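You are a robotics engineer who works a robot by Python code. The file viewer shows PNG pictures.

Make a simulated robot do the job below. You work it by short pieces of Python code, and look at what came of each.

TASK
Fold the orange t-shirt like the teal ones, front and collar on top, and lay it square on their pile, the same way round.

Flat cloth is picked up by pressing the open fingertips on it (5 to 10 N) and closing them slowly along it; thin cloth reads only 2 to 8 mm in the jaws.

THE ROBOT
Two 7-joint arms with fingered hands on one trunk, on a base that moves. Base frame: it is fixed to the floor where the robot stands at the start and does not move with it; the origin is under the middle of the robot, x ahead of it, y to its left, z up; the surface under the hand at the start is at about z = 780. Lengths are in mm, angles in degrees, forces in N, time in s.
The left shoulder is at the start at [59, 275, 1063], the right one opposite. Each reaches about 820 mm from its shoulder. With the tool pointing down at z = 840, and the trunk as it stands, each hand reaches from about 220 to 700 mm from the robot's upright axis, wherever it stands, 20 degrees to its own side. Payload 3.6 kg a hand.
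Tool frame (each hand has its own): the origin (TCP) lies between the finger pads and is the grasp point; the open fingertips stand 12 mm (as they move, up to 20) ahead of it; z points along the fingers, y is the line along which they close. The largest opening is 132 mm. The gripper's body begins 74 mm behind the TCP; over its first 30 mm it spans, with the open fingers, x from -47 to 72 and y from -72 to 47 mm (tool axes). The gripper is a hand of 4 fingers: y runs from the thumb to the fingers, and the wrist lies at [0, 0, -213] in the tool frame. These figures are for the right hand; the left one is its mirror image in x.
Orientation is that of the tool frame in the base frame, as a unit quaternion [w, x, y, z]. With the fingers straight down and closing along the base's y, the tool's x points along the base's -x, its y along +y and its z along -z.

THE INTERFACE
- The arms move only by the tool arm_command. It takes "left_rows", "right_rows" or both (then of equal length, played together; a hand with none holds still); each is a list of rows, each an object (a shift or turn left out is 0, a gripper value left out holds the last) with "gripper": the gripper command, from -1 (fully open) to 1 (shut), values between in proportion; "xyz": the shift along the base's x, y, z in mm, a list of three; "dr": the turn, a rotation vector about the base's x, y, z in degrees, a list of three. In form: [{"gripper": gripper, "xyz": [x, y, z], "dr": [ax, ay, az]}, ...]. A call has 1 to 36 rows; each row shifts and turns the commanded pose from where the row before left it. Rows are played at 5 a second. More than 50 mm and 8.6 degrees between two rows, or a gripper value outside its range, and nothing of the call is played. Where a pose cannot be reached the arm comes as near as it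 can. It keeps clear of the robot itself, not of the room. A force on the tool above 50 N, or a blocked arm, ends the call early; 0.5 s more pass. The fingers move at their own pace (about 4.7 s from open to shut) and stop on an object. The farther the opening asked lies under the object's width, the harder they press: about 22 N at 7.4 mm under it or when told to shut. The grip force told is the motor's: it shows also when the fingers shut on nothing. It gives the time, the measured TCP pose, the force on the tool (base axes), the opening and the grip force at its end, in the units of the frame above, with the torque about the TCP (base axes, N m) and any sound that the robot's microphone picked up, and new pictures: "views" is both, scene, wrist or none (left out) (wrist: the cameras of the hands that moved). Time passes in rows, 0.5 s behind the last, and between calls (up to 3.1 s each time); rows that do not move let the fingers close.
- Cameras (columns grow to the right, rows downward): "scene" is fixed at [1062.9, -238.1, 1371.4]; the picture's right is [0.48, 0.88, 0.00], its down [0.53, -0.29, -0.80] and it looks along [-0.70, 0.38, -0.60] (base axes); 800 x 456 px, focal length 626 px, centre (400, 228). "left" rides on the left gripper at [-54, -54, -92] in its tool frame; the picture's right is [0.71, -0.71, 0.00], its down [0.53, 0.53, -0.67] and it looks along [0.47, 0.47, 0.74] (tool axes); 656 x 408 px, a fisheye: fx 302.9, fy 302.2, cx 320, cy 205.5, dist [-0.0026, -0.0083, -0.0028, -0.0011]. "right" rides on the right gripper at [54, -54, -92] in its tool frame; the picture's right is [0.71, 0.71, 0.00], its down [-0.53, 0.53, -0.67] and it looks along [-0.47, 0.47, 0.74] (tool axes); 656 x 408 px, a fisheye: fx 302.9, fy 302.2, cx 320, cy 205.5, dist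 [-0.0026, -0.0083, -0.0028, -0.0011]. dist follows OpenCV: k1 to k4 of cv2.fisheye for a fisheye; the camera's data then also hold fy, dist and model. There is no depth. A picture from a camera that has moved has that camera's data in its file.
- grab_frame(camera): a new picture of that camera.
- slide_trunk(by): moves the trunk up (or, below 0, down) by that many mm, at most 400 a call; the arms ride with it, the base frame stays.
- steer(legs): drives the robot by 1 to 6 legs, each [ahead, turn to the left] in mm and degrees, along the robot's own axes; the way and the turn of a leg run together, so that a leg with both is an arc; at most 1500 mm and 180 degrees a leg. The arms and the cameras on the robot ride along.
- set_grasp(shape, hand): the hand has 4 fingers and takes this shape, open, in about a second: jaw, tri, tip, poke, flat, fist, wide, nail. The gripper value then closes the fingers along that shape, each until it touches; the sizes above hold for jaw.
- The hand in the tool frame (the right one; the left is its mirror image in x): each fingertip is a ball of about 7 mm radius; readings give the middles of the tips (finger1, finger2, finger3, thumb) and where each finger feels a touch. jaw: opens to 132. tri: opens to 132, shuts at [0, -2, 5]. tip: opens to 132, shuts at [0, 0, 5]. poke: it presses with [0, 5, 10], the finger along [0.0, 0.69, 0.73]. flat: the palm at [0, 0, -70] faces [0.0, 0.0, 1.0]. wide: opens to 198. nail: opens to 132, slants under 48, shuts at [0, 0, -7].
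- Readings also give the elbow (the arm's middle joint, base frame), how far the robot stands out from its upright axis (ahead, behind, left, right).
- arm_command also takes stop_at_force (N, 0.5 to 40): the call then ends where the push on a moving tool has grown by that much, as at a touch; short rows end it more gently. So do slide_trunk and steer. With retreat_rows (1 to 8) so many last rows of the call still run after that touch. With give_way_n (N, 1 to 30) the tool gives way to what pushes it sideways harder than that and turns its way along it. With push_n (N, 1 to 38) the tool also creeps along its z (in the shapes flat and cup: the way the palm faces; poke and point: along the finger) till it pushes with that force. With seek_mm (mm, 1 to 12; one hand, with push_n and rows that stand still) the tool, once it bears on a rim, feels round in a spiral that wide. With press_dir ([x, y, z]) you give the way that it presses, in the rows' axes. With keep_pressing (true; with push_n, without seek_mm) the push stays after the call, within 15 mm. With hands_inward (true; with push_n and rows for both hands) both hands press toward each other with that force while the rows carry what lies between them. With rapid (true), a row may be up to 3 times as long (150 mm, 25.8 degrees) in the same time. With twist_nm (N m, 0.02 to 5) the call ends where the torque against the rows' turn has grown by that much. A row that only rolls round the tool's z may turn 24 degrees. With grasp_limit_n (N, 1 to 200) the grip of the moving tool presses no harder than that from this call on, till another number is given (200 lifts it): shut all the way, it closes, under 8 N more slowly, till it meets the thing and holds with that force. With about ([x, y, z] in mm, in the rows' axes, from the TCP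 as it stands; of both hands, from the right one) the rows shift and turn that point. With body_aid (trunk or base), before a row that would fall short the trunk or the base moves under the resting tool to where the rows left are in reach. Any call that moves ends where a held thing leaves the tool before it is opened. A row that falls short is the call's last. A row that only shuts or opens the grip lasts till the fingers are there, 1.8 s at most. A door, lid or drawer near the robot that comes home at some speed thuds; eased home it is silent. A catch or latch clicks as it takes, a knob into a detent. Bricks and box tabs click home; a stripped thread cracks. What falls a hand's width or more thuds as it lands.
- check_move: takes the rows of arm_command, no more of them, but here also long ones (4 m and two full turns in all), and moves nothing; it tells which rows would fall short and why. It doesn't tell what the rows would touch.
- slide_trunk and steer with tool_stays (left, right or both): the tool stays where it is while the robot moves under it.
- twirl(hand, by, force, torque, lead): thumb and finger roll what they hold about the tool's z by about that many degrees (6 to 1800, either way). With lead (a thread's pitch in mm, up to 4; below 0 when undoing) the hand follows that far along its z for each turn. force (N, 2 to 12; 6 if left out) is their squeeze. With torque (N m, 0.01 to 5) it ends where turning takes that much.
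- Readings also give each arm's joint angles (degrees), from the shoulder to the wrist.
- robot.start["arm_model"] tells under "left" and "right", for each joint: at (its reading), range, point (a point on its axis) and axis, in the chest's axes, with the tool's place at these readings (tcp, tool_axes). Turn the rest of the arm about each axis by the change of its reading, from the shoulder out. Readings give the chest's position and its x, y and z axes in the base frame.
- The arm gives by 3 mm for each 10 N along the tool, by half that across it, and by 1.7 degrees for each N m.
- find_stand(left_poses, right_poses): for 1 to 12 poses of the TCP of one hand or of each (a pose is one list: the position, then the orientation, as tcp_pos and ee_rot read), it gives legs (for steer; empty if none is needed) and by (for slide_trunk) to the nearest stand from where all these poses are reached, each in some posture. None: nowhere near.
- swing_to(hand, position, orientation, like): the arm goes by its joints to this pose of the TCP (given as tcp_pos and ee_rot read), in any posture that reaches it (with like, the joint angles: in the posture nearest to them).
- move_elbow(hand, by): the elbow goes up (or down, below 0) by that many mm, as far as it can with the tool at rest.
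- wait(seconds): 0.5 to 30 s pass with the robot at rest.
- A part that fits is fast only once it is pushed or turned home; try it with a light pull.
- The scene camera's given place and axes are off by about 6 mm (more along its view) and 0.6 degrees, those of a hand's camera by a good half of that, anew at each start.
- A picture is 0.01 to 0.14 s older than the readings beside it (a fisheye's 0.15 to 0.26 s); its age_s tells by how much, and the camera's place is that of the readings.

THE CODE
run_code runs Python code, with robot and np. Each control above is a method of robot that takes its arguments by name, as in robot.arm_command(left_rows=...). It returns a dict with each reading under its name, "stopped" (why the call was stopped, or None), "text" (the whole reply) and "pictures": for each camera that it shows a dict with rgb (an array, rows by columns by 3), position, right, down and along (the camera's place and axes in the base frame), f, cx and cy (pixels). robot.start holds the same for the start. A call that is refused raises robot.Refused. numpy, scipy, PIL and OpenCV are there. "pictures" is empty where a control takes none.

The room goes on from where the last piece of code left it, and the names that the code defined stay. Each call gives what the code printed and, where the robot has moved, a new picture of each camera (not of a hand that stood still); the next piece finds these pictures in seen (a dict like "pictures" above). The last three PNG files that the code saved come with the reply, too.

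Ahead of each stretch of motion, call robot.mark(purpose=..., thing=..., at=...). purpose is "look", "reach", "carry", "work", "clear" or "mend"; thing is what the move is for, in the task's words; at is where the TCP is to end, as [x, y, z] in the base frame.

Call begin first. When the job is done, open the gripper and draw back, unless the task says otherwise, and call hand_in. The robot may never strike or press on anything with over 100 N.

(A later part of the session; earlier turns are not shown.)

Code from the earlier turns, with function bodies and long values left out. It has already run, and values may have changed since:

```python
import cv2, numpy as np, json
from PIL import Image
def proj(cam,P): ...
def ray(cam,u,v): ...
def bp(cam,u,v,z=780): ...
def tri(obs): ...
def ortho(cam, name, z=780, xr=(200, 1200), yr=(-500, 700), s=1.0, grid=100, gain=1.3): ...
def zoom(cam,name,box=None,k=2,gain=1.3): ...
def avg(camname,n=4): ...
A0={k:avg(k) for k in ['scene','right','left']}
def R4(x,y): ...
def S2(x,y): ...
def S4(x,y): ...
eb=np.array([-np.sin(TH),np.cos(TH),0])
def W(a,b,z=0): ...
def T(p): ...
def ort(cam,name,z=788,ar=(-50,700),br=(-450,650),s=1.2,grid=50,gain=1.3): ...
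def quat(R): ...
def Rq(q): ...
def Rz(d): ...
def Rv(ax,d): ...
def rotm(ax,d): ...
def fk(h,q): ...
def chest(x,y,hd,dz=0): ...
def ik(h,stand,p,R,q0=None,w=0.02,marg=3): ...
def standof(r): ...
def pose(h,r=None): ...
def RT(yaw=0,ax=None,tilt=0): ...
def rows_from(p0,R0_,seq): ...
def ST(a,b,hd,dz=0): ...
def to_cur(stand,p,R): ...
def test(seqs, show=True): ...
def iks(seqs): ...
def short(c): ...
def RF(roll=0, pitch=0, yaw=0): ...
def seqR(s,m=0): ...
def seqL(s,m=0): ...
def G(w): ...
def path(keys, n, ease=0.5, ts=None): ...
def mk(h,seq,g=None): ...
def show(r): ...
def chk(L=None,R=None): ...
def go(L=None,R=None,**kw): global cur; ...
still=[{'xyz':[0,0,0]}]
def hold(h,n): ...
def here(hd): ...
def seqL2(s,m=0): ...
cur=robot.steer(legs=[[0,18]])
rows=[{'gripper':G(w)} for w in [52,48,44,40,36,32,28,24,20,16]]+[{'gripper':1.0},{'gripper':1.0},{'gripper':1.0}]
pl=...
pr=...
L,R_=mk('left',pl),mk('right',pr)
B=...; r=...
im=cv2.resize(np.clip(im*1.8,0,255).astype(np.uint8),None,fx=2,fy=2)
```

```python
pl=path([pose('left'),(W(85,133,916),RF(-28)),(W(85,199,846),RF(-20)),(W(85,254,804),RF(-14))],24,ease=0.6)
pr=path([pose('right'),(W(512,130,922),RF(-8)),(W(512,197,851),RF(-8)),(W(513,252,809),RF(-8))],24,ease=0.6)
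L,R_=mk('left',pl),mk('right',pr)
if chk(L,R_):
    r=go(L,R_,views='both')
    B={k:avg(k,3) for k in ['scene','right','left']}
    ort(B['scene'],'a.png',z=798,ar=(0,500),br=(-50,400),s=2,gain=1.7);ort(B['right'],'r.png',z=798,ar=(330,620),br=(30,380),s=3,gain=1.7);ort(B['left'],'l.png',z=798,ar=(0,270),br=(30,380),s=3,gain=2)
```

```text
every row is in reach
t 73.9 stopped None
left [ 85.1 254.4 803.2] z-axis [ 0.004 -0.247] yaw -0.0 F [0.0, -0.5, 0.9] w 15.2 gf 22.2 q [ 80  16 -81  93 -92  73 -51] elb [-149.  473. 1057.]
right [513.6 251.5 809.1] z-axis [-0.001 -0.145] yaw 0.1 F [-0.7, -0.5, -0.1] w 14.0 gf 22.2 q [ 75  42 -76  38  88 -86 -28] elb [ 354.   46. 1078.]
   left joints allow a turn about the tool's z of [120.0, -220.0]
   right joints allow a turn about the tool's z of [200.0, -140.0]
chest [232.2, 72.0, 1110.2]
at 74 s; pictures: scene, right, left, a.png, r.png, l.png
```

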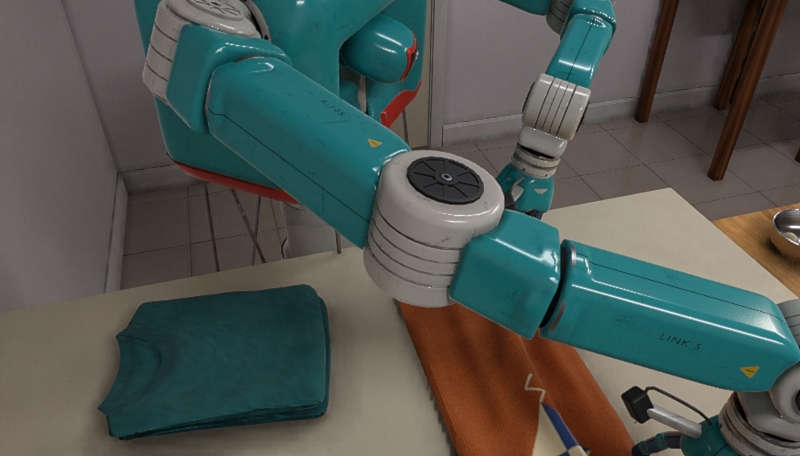

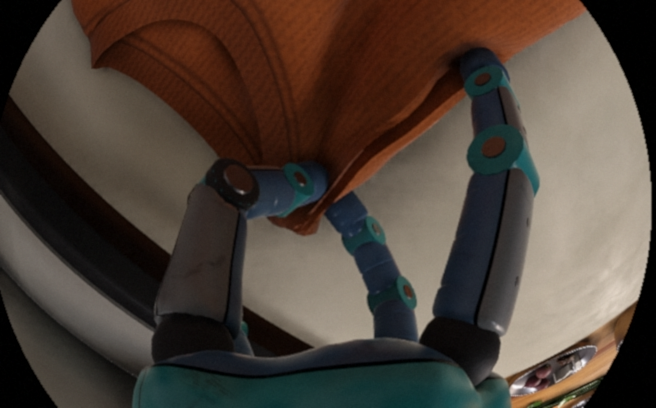

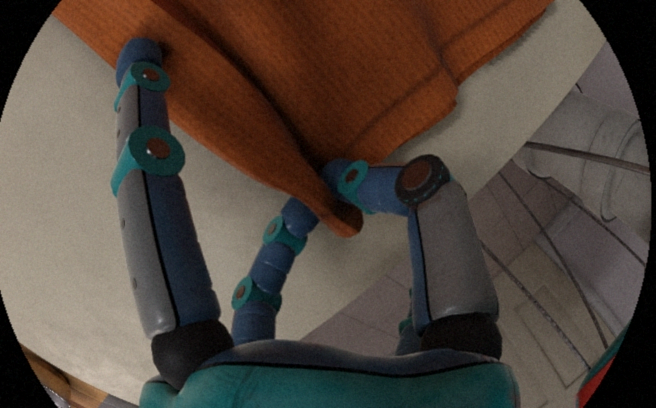

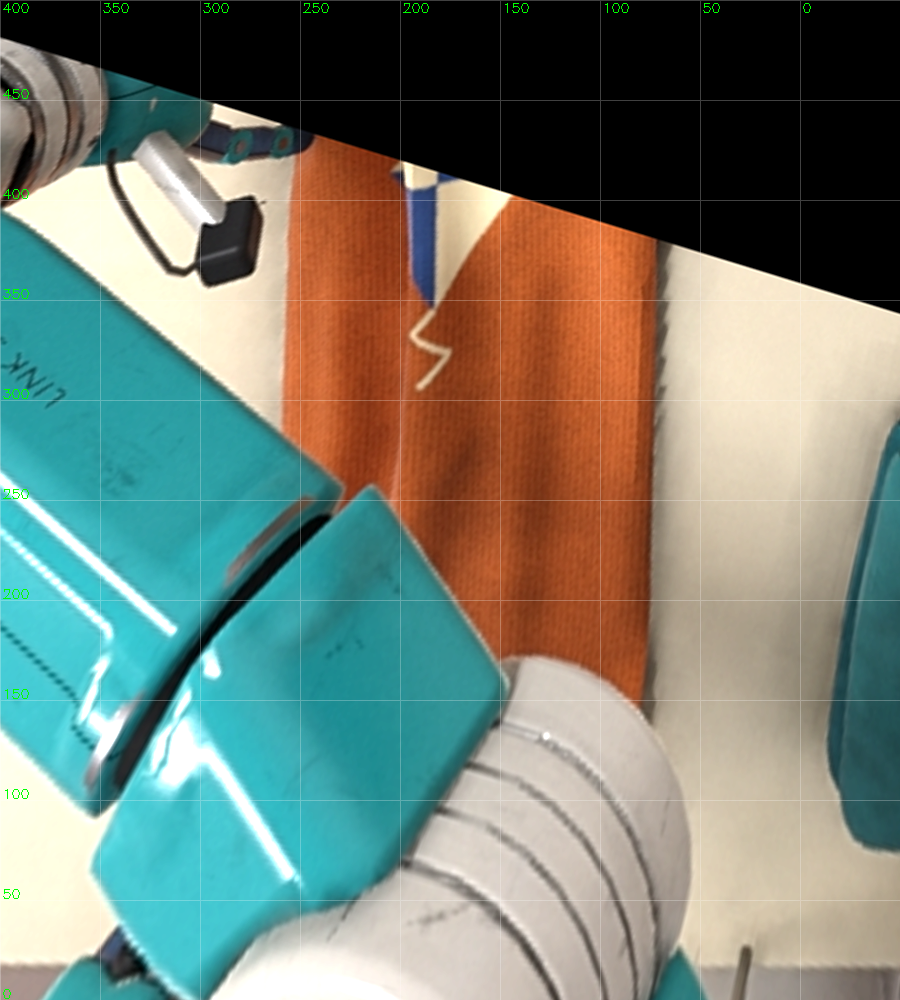

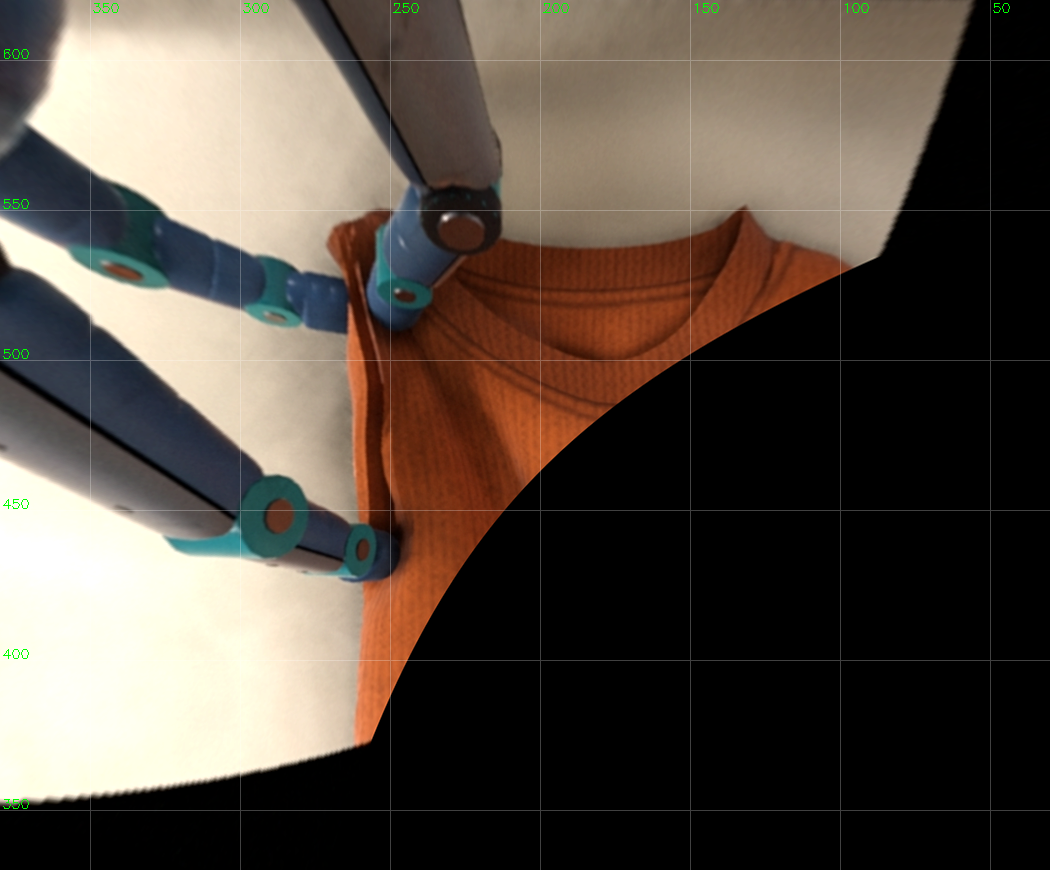

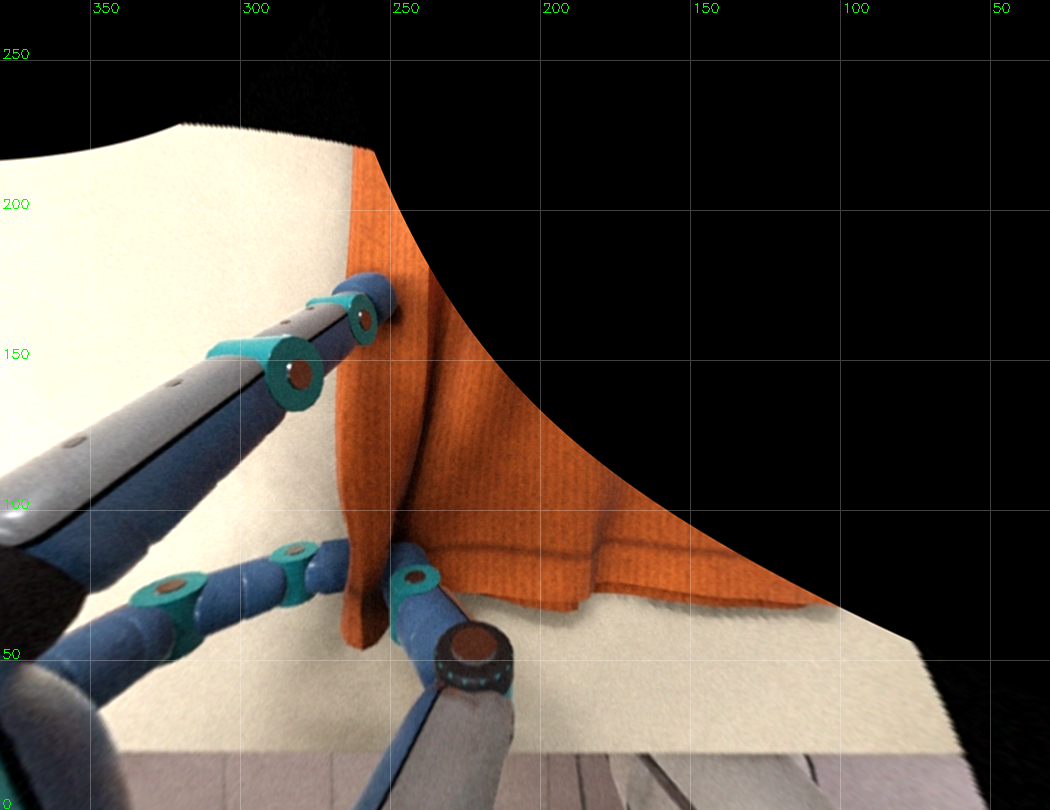

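```python
robot.mark(purpose='clear',thing='orange t-shirt, left fold',at=list(W(470,250,930)))
prof=[(1,0),(2,0),(4,1),(6,3),(8,6),(9,11),(10,19)]
pl=[(W(85,254+d,804+z),RF(-14)) for d,z in prof]
pr=[(W(513,252+d,809+z),RF(-8)) for d,z in prof]
pl+=path([pl[-1],(W(86,266,860),RF(-10)),(W(115,270,925),RF(0))],8,ease=0.4)
pr+=path([pr[-1],(W(511,262,865),RF(-5)),(W(480,250,930),RF(0))],8,ease=0.4)
g=[G(44)]*7+[G(54)]*8
L,R_=mk('left',pl,g),mk('right',pr,g)
if chk(L,R_):
    r=go(L,R_,views='both')
    B={k:avg(k,3) for k in ['scene','right','left']}
    ort(B['scene'],'a.png',z=798,ar=(0,500),br=(-50,400),s=2,gain=1.7);ort(B['right'],'r.png',z=798,ar=(250,620),br=(30,380),s=2.5,gain=1.7);ort(B['left'],'l.png',z=798,ar=(0,400),br=(30,380),s=2.5,gain=2)
```

```text
every row is in reach
t 77.9 stopped None
left [114.4 270.1 925.1] z-axis [-0.007  0.007] yaw -0.0 F [-0.2, 0.0, 0.0] w 53.8 gf 0.1 q [ 99  14 -76  90 -85  87 -46] elb [-112.  447. 1153.]
right [479.6 250.6 929.8] z-axis [0. 0.] yaw 0.2 F [0.5, 0.0, -0.2] w 53.0 gf 0.2 q [ 82  60 -72  68  94 -90 -13] elb [ 386.  -25. 1143.]
   left joints allow a turn about the tool's z of [120.0, -220.0]
   right joints allow a turn about the tool's z of [180.0, -150.0]
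chest [232.5, 72.5, 1106.9]
at 78 s; pictures: scene, right, left, a.png, r.png, l.png
```

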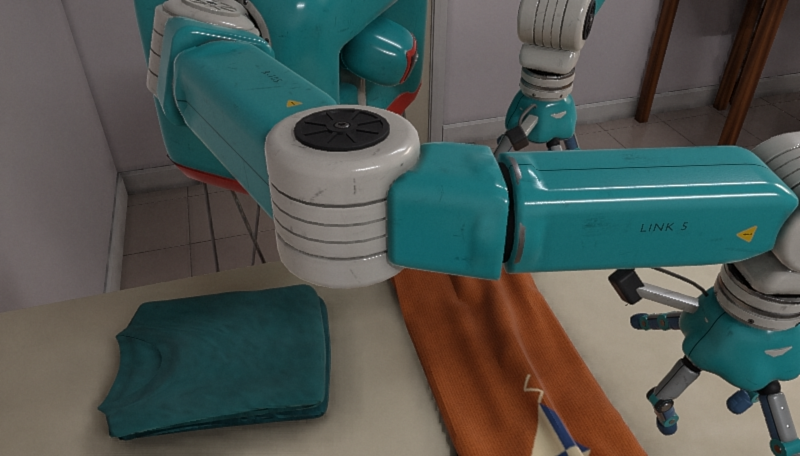

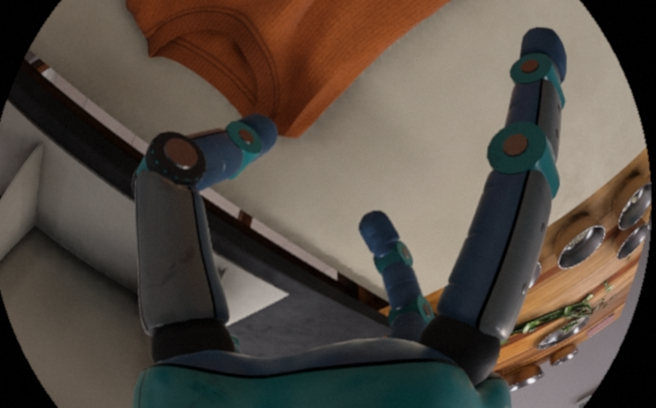

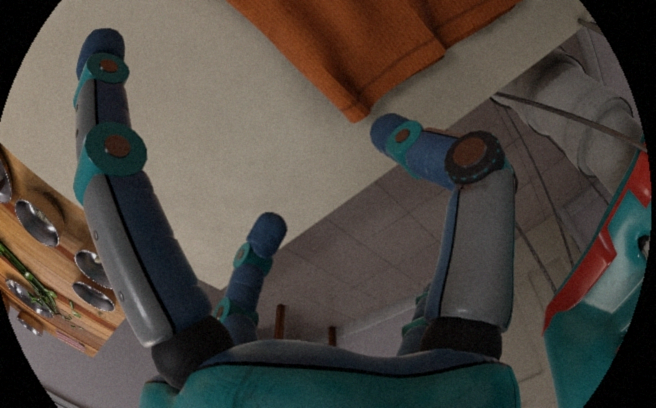

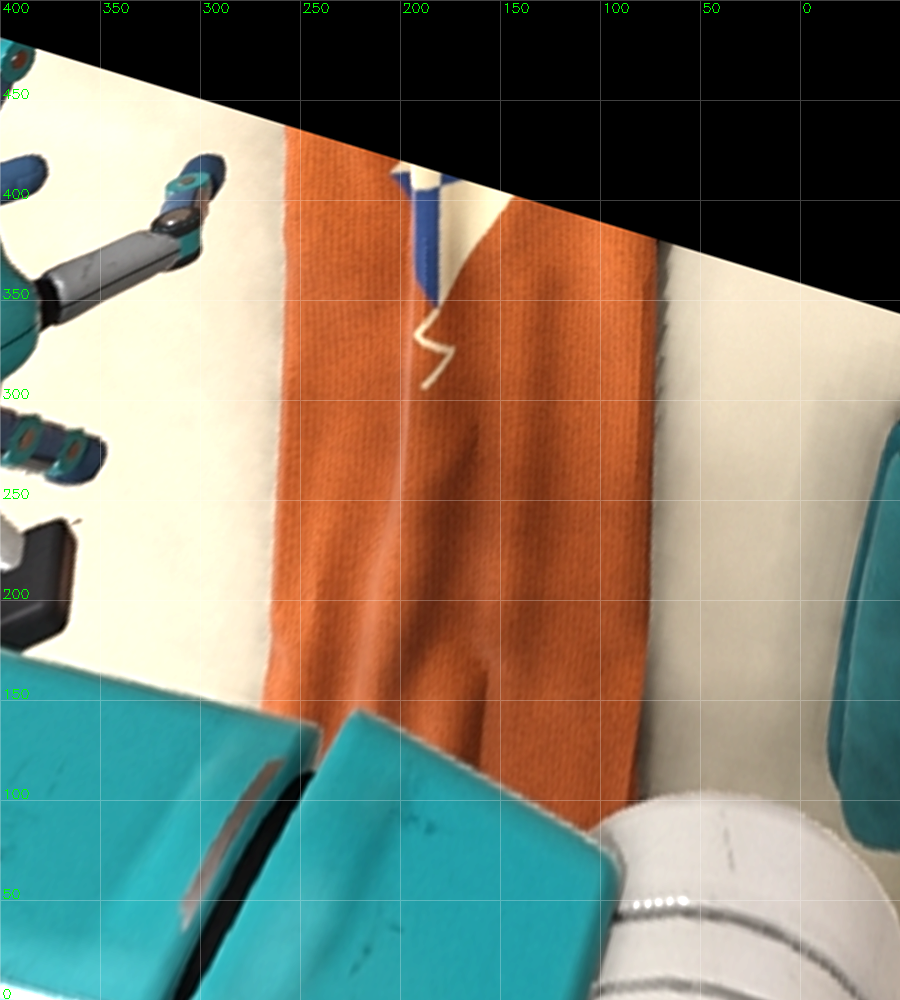

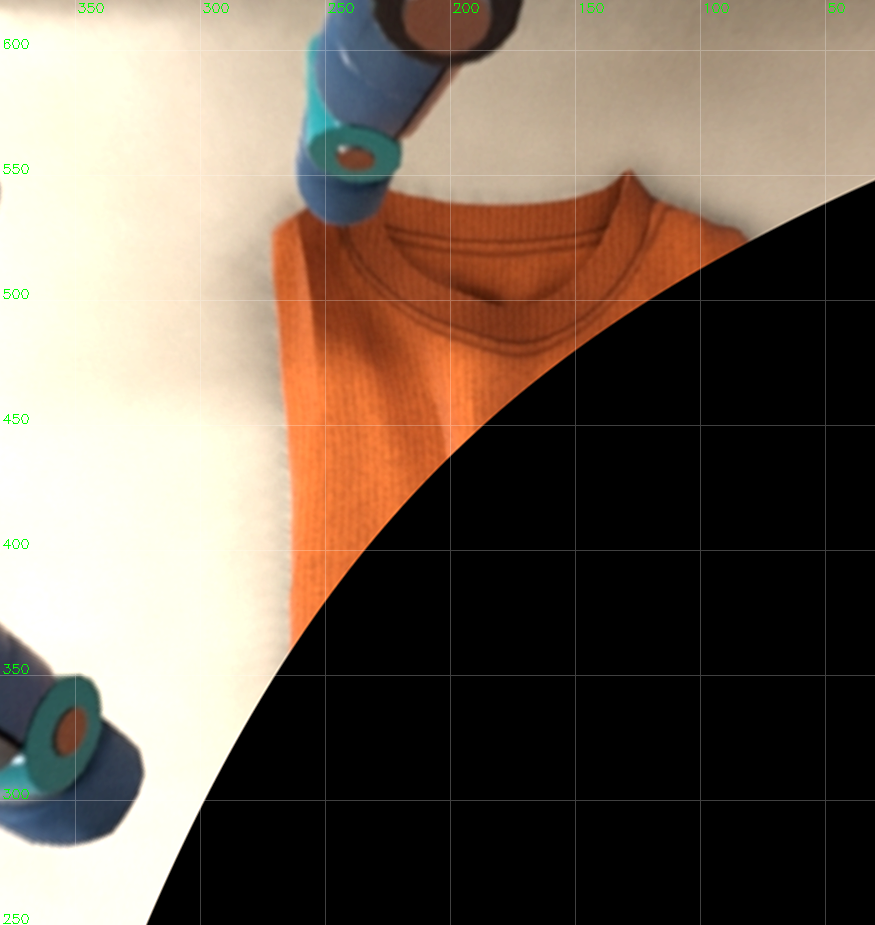

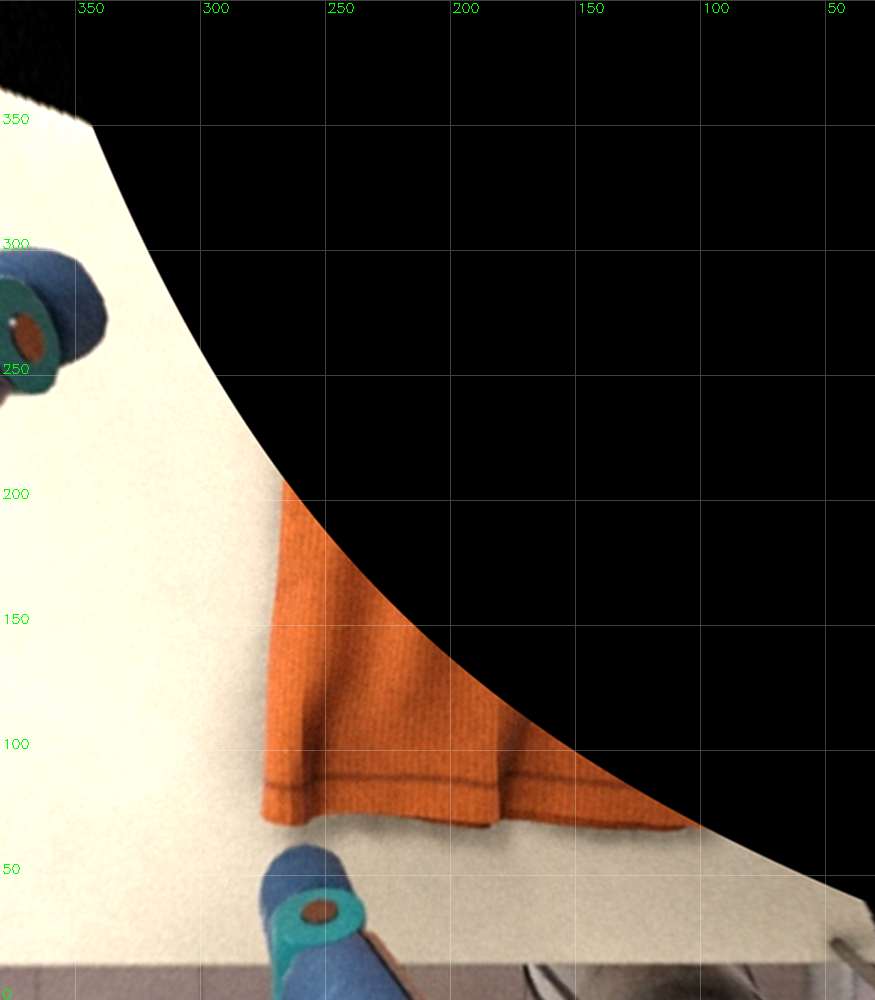

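```python
x,y,hd=cur['robot x, y, heading']; print(T([x,y,0]))
CH_P=Rz(-hd)@(np.array(cur['chest position'])-[x,y,0]); CH_R=Rz(-hd)@np.array(cur['chest axes']).T; DZ=cur['chest position'][2]-1039; CH_P[2]=1039
def Q(yaw,rot=0,tilt=0):
    # hand yaw in the shirt's frame, shirt turned by rot; tilt>0: fingers point to the collar
    return Rz(rot)@Rv(eb,-tilt)@RT(yaw)
for hd in [5,15,25]:
  for dy in [-20,-12,0,12,20]:
    s=here(hd)
    seq=[(s,(W(280,280,920),Q(45+dy)),(W(310,70,920),Q(45+dy))),(s,(W(298,240,860),Q(90+dy)),(W(298,95,860),Q(90+dy))),(s,(W(298,240,795),Q(90+dy)),(W(298,95,795),Q(90+dy))),(s,(W(298,240,1075),Q(90+dy)),(W(298,95,1075),Q(90+dy)))]
    print(hd,dy,short(test(seq,False)))
iks(seq)
zoom(A0['scene'],'w.png',(0,100,220,320),4,2.0)
```

```text
[-167.3877768    33.98811821    0.        ]
5 -20 {'left': None, 'right': None}
5 -12 {'left': None, 'right': None}
5 0 {'left': None, 'right': None}
5 12 {'left': None, 'right': None}
5 20 {'left': None, 'right': None}
15 -20 {'left': None, 'right': None}
15 -12 {'left': None, 'right': None}
15 0 {'left': None, 'right': None}
15 12 {'left': None, 'right': None}
15 20 {'left': None, 'right': None}
25 -20 {'left': None, 'right': None}
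25 -12 {'left': None, 'right': None}
25 0 {'left': None, 'right': None}
25 12 {'left': None, 'right': None}
25 20 {'left': None, 'right': None}
l [ 95  26 -79  73 -84  86  15] e0 elb[  42  445 1150] | r [ 84  51 -71 105  92 -89 -60] e0 elb[ 308 -219 1136] | 
l [ 92  16 -82  63 -87  81  60] e0 elb[  61  401 1116] | r [  81   45  -76  102   86  -84 -102] e0 elb[ 308 -192 1106] | 
l [ 87  12 -86  59 -90  76  58] e0 elb[  61  390 1079] | r [  75   41  -80   98   80  -78 -103] e0 elb[ 304 -188 1070] | 
l [111  19 -73  54 -75 100  55] e0 elb[  51  379 1229] | r [ 100   49  -64   95  106 -103 -105] e0 elb[ 296 -185 1216] |
at 78 s; pictures: scene, w.png
```

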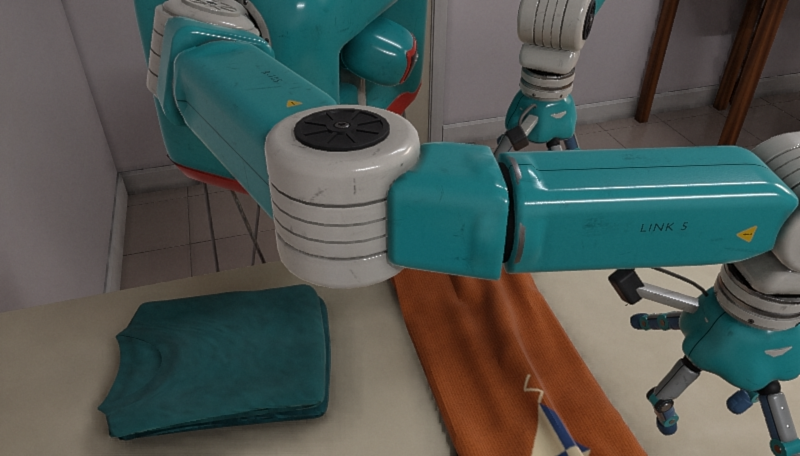

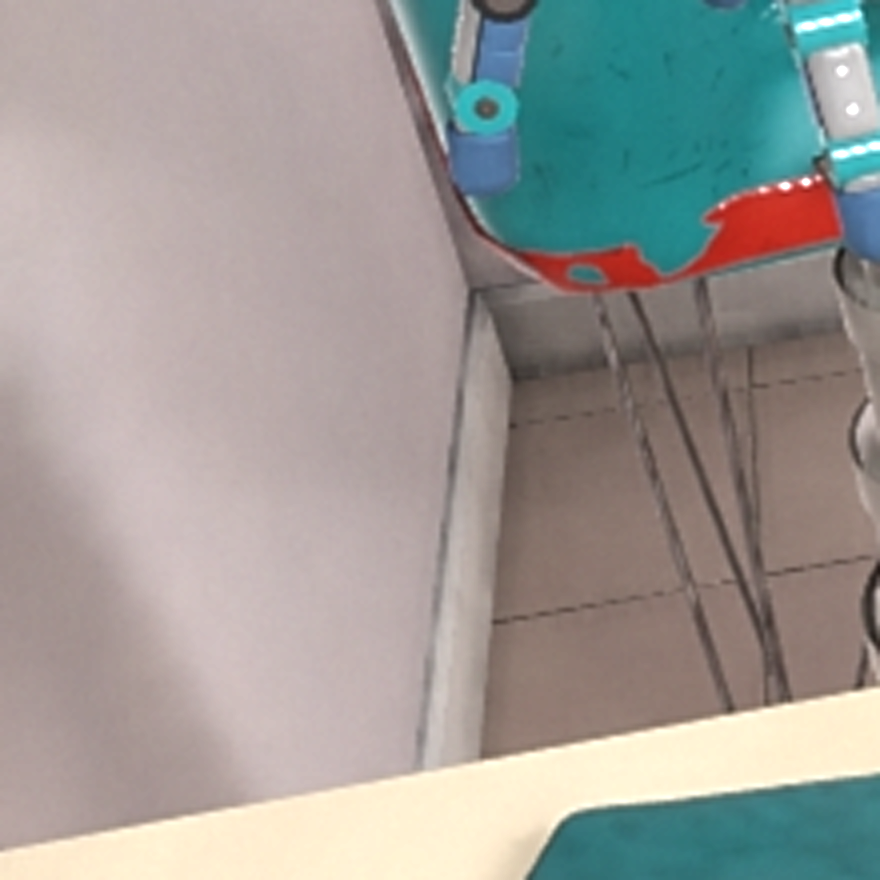

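```python
def caps(h,p,R,w=70,idle=96):
    s=1 if h=='right' else -1; hw=w/2+7
    segs=[((33,0,-105),(70,0,-48),13),((70,0,-48),(idle,0,-8),10),((-33,0,-105),(-70,0,-48),13),((-70,0,-48),(-idle,0,-8),10),
          ((0,33,-105),(0,hw+35,-35),13),((0,hw+35,-35),(0,hw,5),10),((0,-33,-105),(0,-hw-35,-35),13),((0,-hw-35,-35),(0,-hw,5),10),
          ((0,0,-115),(0,0,-215),52),((s*30,-30,-130),(s*58,-58,-98),18)]
    P=[];r_=[]
    for a,b,rad in segs:
        for t in np.linspace(0,1,10): P.append(p+R@(np.array(a)*(1-t)+np.array(b)*t)); r_.append(rad)
    return np.array(P),np.array(r_)
def gap(l,r_,w=70):
    A,ra=caps('left',l[0],l[1],w); Bp,rb=caps('right',r_[0],r_[1],w)
    return (np.linalg.norm(A[:,None]-Bp[None],axis=2)-ra[:,None]-rb[None]).min()
for dy in [-18,-15,-12,12,15,18]: print(dy,gap((W(298,236,800),Q(90+dy)),(W(298,98,800),Q(90+dy))).round(1))
ROT=-96.5
def pair(c,z,rot,tilt,sep=146,dy=15):
    n=Rz(rot)@eb; p=W(c[0],c[1],z); R=Q(90+dy,rot,tilt); return (p+n*sep/2,R),(p-n*sep/2,R)
def arc(s,d,t):
    x,y,hd,dz=s; n=50
    for i in range(n):
        h=hd+t*(i+.5)/n; x+=d/n*np.cos(np.radians(h)); y+=d/n*np.sin(np.radians(h))
    return (x,y,hd+t,dz)
def xfer(s_from,s_to,pr_):
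    M=Rz(s_to[2]-s_from[2]); return [(M@(p-[s_from[0],s_from[1],0])+[s_to[0],s_to[1],0],M@R) for p,R in pr_]
for hg,d,he in [(22,-80,-35),(22,-60,-38),(22,-100,-35)]:
  for dy in [15,-15]:
    s1=here(hg); s2=arc(s1,d,he-hg)
    st=pair((167,-300),1075,ROT,25,dy=dy); pre=xfer(s2,s1,st)
    seq=[(s1,(W(280,300,920),Q(60+dy)),(W(310,60,920),Q(60+dy))),(s1,*pair((298,167),860,0,0,138,dy)),(s1,*pair((298,167),793,0,0,138,dy)),(s1,*pair((315,180),1020,0,15,146,dy)),(s1,*pre),(s2,*st),(s2,*pair((180,-170),955,ROT,20,dy=dy)),(s2,*pair((196,-42),845,ROT,10,dy=dy)),(s2,*pair((196,-30),930,ROT,0,dy=dy))]
    print(hg,d,he,dy,T([s2[0],s2[1],0]).round(),[T(p).round() for p,_ in pre],short(test(seq,False)))
    if dy==15 and d==-80: iks(seq)
```

```text
-18 16.2
-15 9.7
-12 2.9
12 2.9
15 9.7
18 16.2
22 -80 -35 15 [-244.   43.    0.] [array([ 390.,  248., 1075.]), array([ 297.,  135., 1075.])] {'left': None, 'right': ('8,9', 'would meet the', '83.0')}
l [ 93  33 -80  78 -84  85  26] e0 elb[  45  468 1153] | r [ 85  48 -71 102  92 -89 -72] e0 elb[ 295 -229 1135] | 
l [ 91  21 -83  69 -87  81  59] e0 elb[  73  412 1119] | r [  82   40  -76   97   86  -84 -100] e0 elb[ 295 -190 1103] | 
l [ 86  17 -86  64 -90  75  57] e0 elb[  73  402 1080] | r [  76   37  -80   93   80  -79 -101] e0 elb[ 290 -185 1067] | 
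l [103  33 -75  81 -87  82  64] e0 elb[  46  448 1206] | r [ 99  43 -71 101  89 -96 -95] e0 elb[ 286 -180 1201] | 
l [102  26 -65  54 -81  79   5] e0 elb[  63  417 1197] | r [ 111   29  -75   83   94 -112  -59] e0 elb[ 253  -95 1244] | 
l [102  26 -65  54 -81  79   5] e0 elb[ 203   58 1197] | r [ 111   29  -75   83   94 -112  -59] e0 elb[-123 -380 1244] | 
l [ 86  48 -70  91 -87  72  15] e0 elb[ 264  183 1142] | r [ 105   10  -78   81   91 -102  -43] e0 elb[ -69 -311 1177] | 
l [ 74  61 -77 105 -93  69  13] e0 elb[ 267  270 1111] | r [ 98 -11 -82  63  86 -89 -41] e0 elb[ -51 -220 1103] | 
l [ 86  61 -75 103 -84  86  14] e0 elb[ 267  251 1160] | r [101  -3 -71  71  92 -91 -40] e0 elb[ -52 -252 1139] | 
22 -80 -35 -15 [-244.   43.    0.] [array([ 390.,  248., 1075.]), array([ 297.,  135., 1075.])] {'left': None, 'right': ('8,9', 'would meet the', '83.0')}
22 -60 -38 15 [-224.   42.    0.] [array([ 368.,  260., 1075.]), array([ 281.,  143., 1075.])] {'left': None, 'right': ('8,9', 'would meet the', '106.0')}
22 -60 -38 -15 [-224.   42.    0.] [array([ 368.,  260., 1075.]), array([ 281.,  143., 1075.])] {'left': None, 'right': ('8,9', 'would meet the', '106.0')}
22 -100 -35 15 [-263.   45.    0.] [array([ 402.,  263., 1075.]), array([ 309.,  150., 1075.])] {'left': None, 'right': ('8,9', 'would meet the', '106.0')}
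22 -100 -35 -15 [-263.   45.    0.] [array([ 402.,  263., 1075.]), array([ 309.,  150., 1075.])] {'left': None, 'right': ('8,9', 'would meet the', '106.0')}
at 78 s; pictures: scene
```

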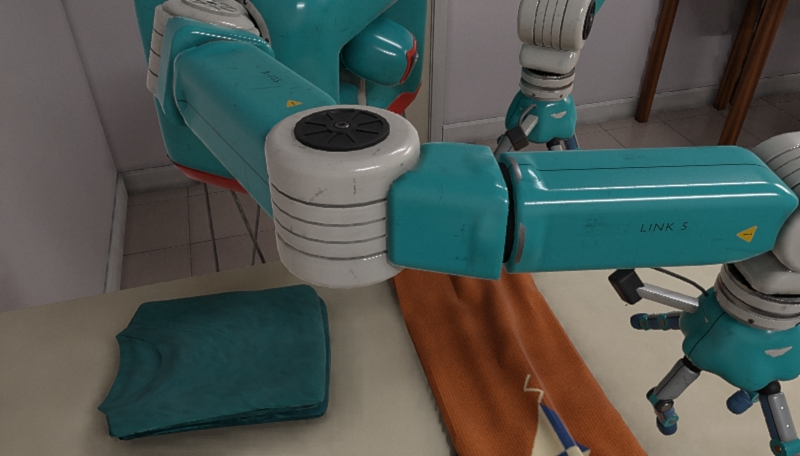

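```python
def elbs(seqs):
    q=cur['right_joint angles']; o=[]
    for s,l,r_ in seqs:
        q,e,el=ik('right',s,r_[0],r_[1],q); o.append(int(T(el)[1]))
    return o
dy=16
for hg,d in [(22,-40),(22,-80),(22,-120),(12,-80)]:
  for he in [-15,-20,-25,-30]:
    s1=here(hg); s2=arc(s1,d,he-hg)
    st=pair((167,-300),1075,ROT,30,dy=dy); pre=xfer(s2,s1,st)
    seq=[(s1,(W(280,300,920),Q(60+dy)),(W(310,60,920),Q(60+dy))),(s1,*pair((298,167),860,0,0,138,dy)),(s1,*pair((298,167),793,0,0,138,dy)),(s1,*pair((315,180),1020,0,15,146,dy)),(s1,*pre),(s2,*st),(s2,*pair((180,-170),955,ROT,20,dy=dy)),(s2,*pair((196,-42),845,ROT,5,dy=dy)),(s2,*pair((196,-40),930,ROT,0,dy=dy))]
    print(hg,d,he,T([s2[0],s2[1],0]).round()[:2],short(test(seq,False)),elbs(seq)[5:])
```

```text
22 -40 -15 [-207.   32.] {'left': ('5,6', 'would meet the', '34.0'), 'right': None} [-439, -364, -291, -314]
22 -40 -20 [-206.   33.] {'left': None, 'right': None} [-429, -358, -287, -310]
22 -40 -25 [-206.   35.] {'left': None, 'right': None} [-418, -351, -281, -303]
22 -40 -30 [-206.   37.] {'left': None, 'right': None} [-405, -342, -273, -294]
22 -80 -15 [-246.   29.] {'left': ('5,6,7', 'would meet the', '47.0'), 'right': None} [-426, -354, -283, -306]
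22 -80 -20 [-246.   33.] {'left': ('5,6', 'would meet the', '14.0'), 'right': None} [-414, -346, -276, -298]
22 -80 -25 [-245.   36.] {'left': None, 'right': None} [-400, -336, -266, -288]
22 -80 -30 [-244.   39.] {'left': None, 'right': None} [-385, -324, -254, -275]
22 -120 -15 [-285.   27.] {'left': ('5,6,7', 'would meet the', '63.0'), 'right': None} [-410, -341, -269, -292]
22 -120 -20 [-285.   32.] {'left': ('5,6,7', 'would meet the', '33.0'), 'right': None} [-395, -330, -258, -280]
22 -120 -25 [-284.   37.] {'left': ('5,6', 'is stretched', '9.0'), 'right': None} [-379, -317, -243, -266]
22 -120 -30 [-283.   42.] {'left': None, 'right': ('8,9', 'would meet the', '53.0')} [-360, -301, -226, -249]
12 -80 -15 [-247.   36.] {'left': ('5,6,7', 'would meet the', '53.0'), 'right': None} [-423, -353, -282, -305]
12 -80 -20 [-246.   39.] {'left': ('5,6', 'would meet the', '21.0'), 'right': None} [-411, -345, -275, -297]
12 -80 -25 [-246.   43.] {'left': None, 'right': None} [-397, -335, -265, -287]
12 -80 -30 [-245.   46.] {'left': None, 'right': None} [-382, -323, -253, -274]
at 78 s; pictures: scene
```

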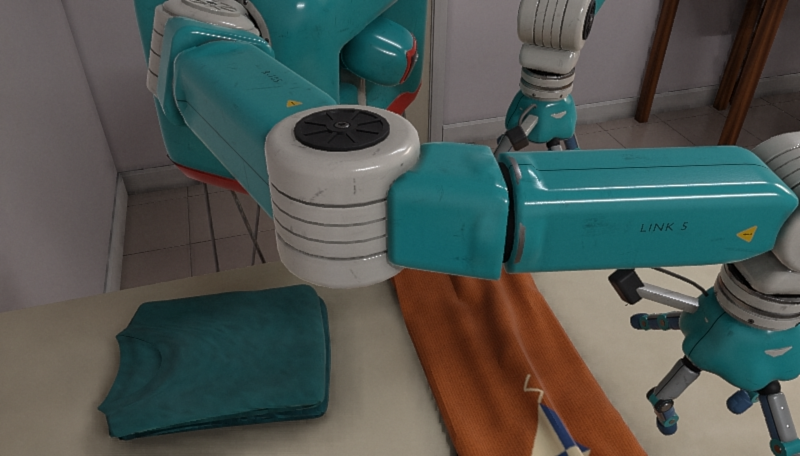

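```python
robot.mark(purpose='reach',thing='orange t-shirt, both edges at mid-length',at=list(W(298,98,795)))
DY=16
pl=path([pose('left'),(W(270,290,915),Q(90+DY))],16,ease=0.35); pr=path([pose('right'),(W(305,85,915),Q(90+DY))],16,ease=0.35)
print(min(gap(a,b) for a,b in zip(pl,pr)))
L,R_=mk('left',pl,G(68)),mk('right',pr,G(68))
ok=chk(L,R_)
if ok:
    r=go(L,R_)
    cur=robot.steer(legs=[[0,-30]],tool_stays='both'); show(cur); print(cur['robot x, y, heading'])
    B={k:avg(k,3) for k in ['scene','right','left']}
    ort(B['scene'],'a.png',z=798,ar=(0,500),br=(-50,400),s=2,gain=1.7);ort(B['right'],'r.png',z=798,ar=(0,600),br=(-30,380),s=2,gain=1.7);ort(B['left'],'l.png',z=798,ar=(0,600),br=(-30,380),s=2,gain=2)
```

```text
-5.202393136255756
left hand would fall short: row 9, 10, 11, 12, 13, 14, 15, 16 (row 9: the arm would meet the robot's body; short by 7.0 mm and 5.0 degrees; no clear posture reaches the last pose from here; it does with the tool turned by [2.0, -30.0, 0.0] degrees about the base axes; with body_aid the robot looks for a place from which the rows are in reach)
at 78 s; pictures: scene
```

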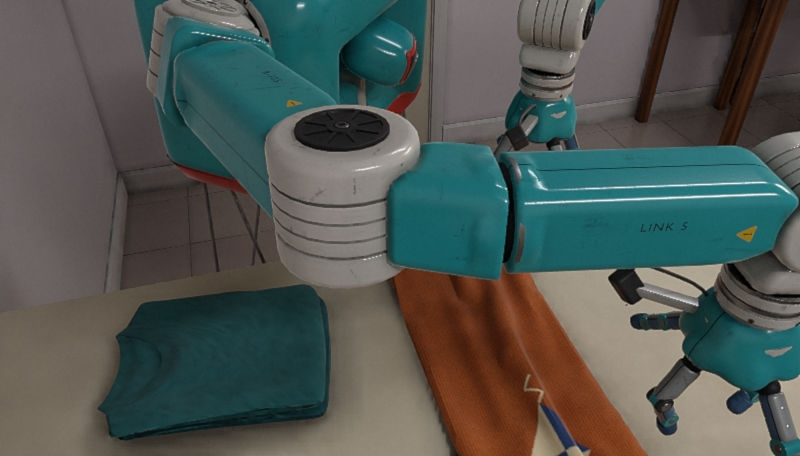

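```python
pl=path([pose('left'),(W(160,295,920),Q(90+DY))],16,ease=0.35); pr=path([pose('right'),(W(305,92,915),Q(90+DY))],16,ease=0.35)
g0=min(gap(a,b) for a,b in zip(pl,pr)); print(g0)
L,R_=mk('left',pl,G(68)),mk('right',pr,G(68))
if chk(L,R_) and g0>15:
    r=go(L,R_)
    cur=robot.steer(legs=[[0,-30]],tool_stays='both'); show(cur); print(cur['robot x, y, heading'])
    B={k:avg(k,3) for k in ['scene','right','left']}
    ort(B['scene'],'a.png',z=798,ar=(0,500),br=(-50,400),s=2,gain=1.7);ort(B['right'],'r.png',z=798,ar=(0,600),br=(-30,380),s=2,gain=1.7);ort(B['left'],'l.png',z=798,ar=(0,600),br=(-30,380),s=2,gain=2)
```

```text
74.0385043815864
every row is in reach
t 81.5 stopped None
left [160.  295.1 919.9] z-axis [-0.001  0.003] yaw 106.1 F [-0.8, -0.5, -0.3] w 67.5 gf 0.1 q [101  10 -79  75 -83  85  49] elb [ -97.  425. 1157.]
right [305.   92.4 915.2] z-axis [-0.001  0.003] yaw 105.8 F [0.6, -0.2, 0.0] w 66.7 gf 0.1 q [ 71  89 -67 133  95 -81 -85] elb [ 380. -185. 1173.]
   left joints allow a turn about the tool's z of [220.0, -120.0]
   right joints allow a turn about the tool's z of [250.0, -80.0]
chest [232.2, 72.1, 1107.7]
t 86.6 stopped None
left [163.  296.6 919.8] z-axis [-0.005  0.008] yaw 106.0 F [-0.6, -0.1, -0.4] w 67.5 gf 0.1 q [ 94  43 -80 109 -84  83  79] elb [   8.  537. 1170.]
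right [307.6  93.9 915. ] z-axis [-0.006  0.001] yaw 106.1 F [0.0, -0.4, -0.1] w 66.7 gf 0.1 q [  84   47  -71  100   91  -90 -104] elb [ 287. -196. 1130.]
chest [232.4, 98.3, 1107.5]
[224.9, 93.3, 9.9]
at 87 s; pictures: scene, right, left, a.png, r.png, l.png
```

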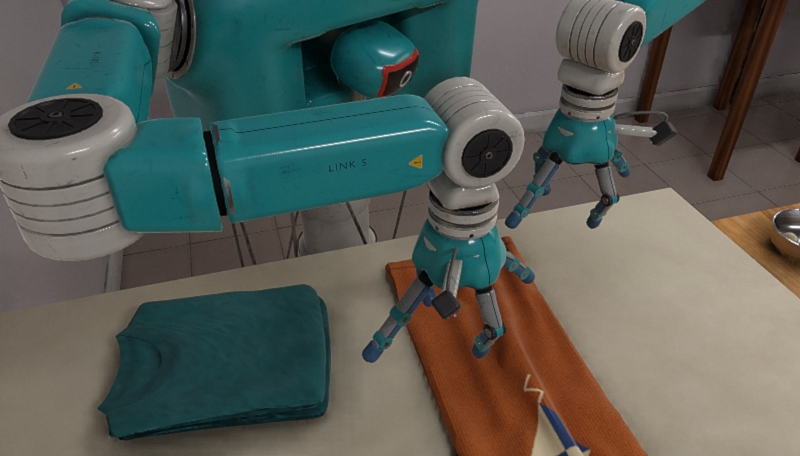

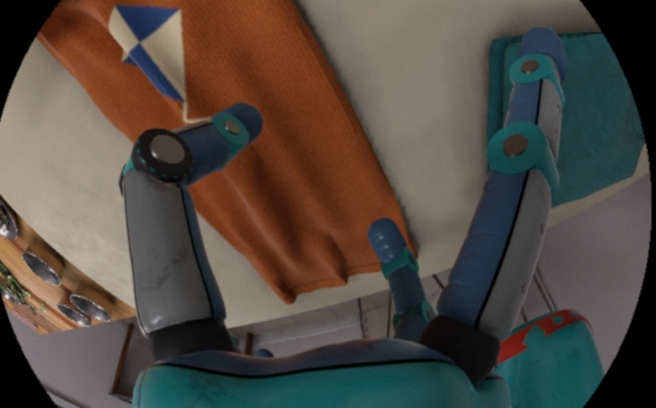

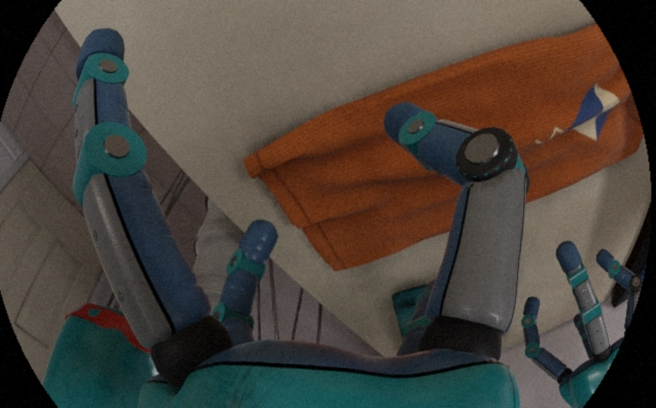

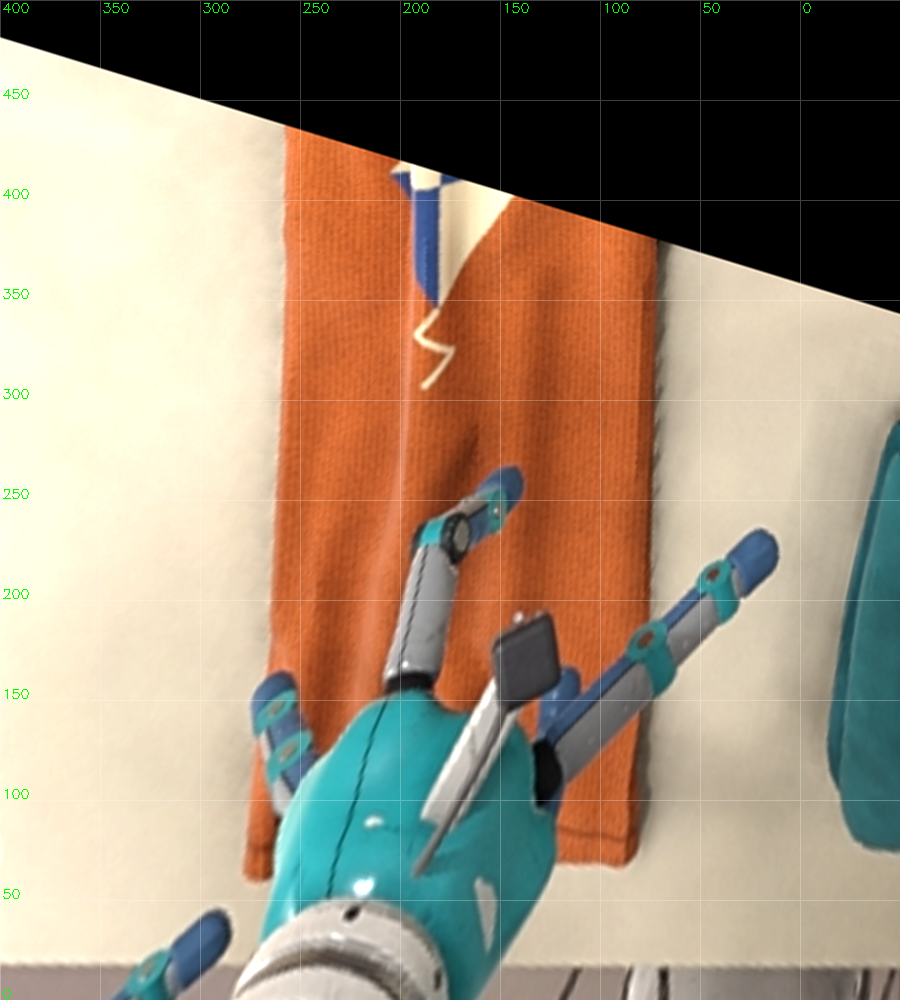

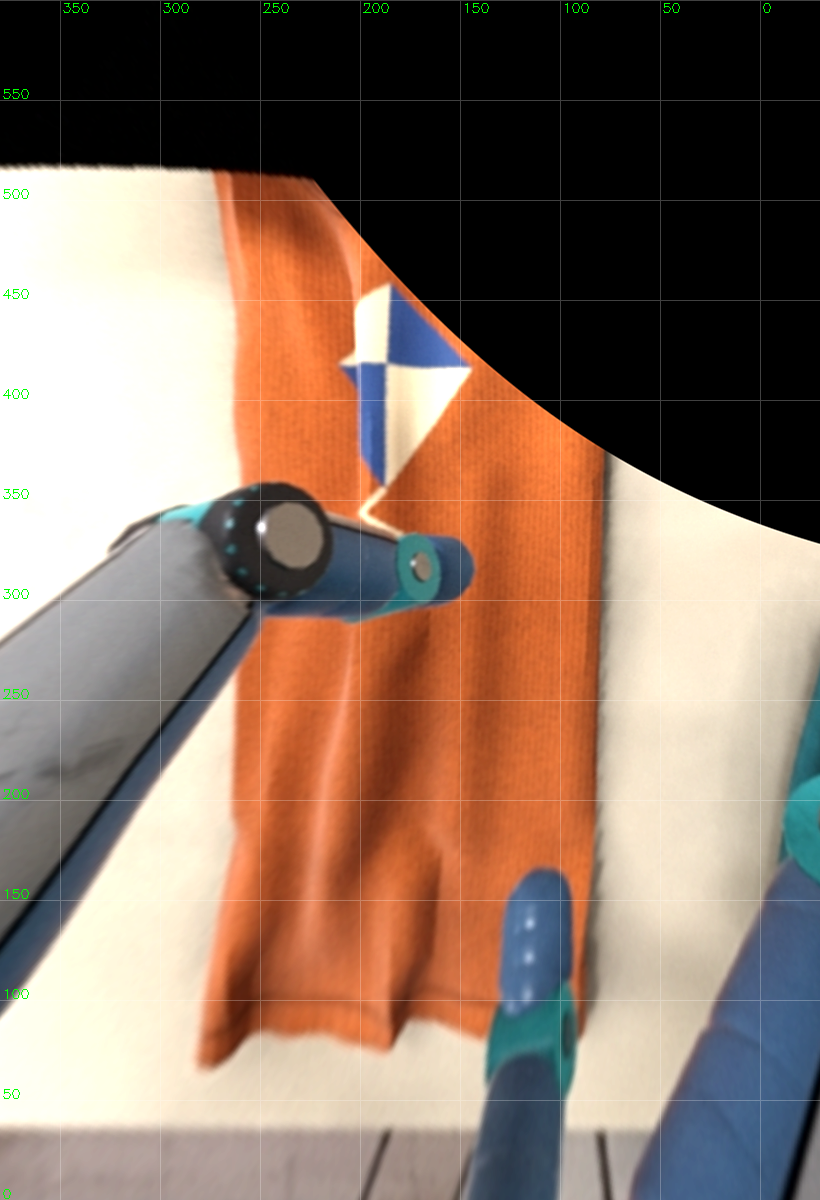

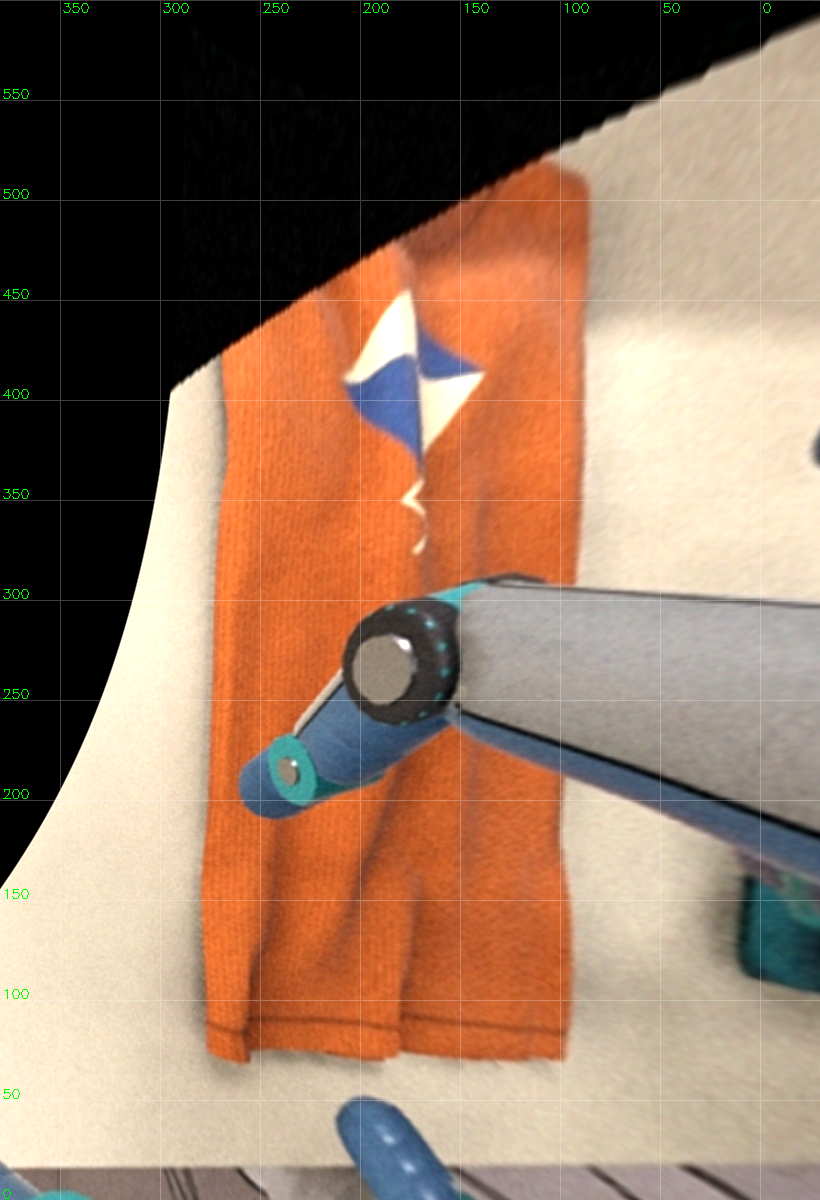

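```python
def oP(cam,a,b,z=798): return (cam,*proj(cam,W(a,b,z)))
def tri_o(lst):
    p,e=tri([oP(B[k],a,b) for k,a,b in lst]); return T(p).round(),np.round(e,1)
print('kite centre',tri_o([('scene',406,181),('right',418,187),('left',423,173)]))
print('kite R',tri_o([('right',416,145),('left',414,139)]))
print('kite L',tri_o([('scene',413,204),('right',419,210),('left',409,209)]))
print('kite top',tri_o([('right',458,185),('left',455,176)]))
print('tail end',tri_o([('scene',306,189),('left',324,173)]))
print('hem R',tri_o([('scene',68,85),('left',71,97)]))
print('hem L',tri_o([('scene',60,277),('right',66,281),('left',73,276)]))
zoom(B['left'],'l.png',(220,0,656,300),3,2.4); zoom(B['right'],'r.png',(30,0,450,320),3,1.9)
```

```text
kite centre (array([414., 179., 808.]), array([3.6, 2.7, 2. ]))
kite R (array([413., 142., 801.]), array([2.2, 2.2]))
kite L (array([414., 207., 797.]), array([2.9, 5.4, 3.3]))
kite top (array([453., 180., 803.]), array([2.9, 2.9]))
tail end (array([316., 183., 811.]), array([1.1, 1.1]))
hem R (array([ 65.,  87., 792.]), array([2.4, 2.4]))
hem L (array([ 72., 275., 802.]), array([5.1, 1.4, 3.9]))
at 87 s; pictures: l.png, r.png
```

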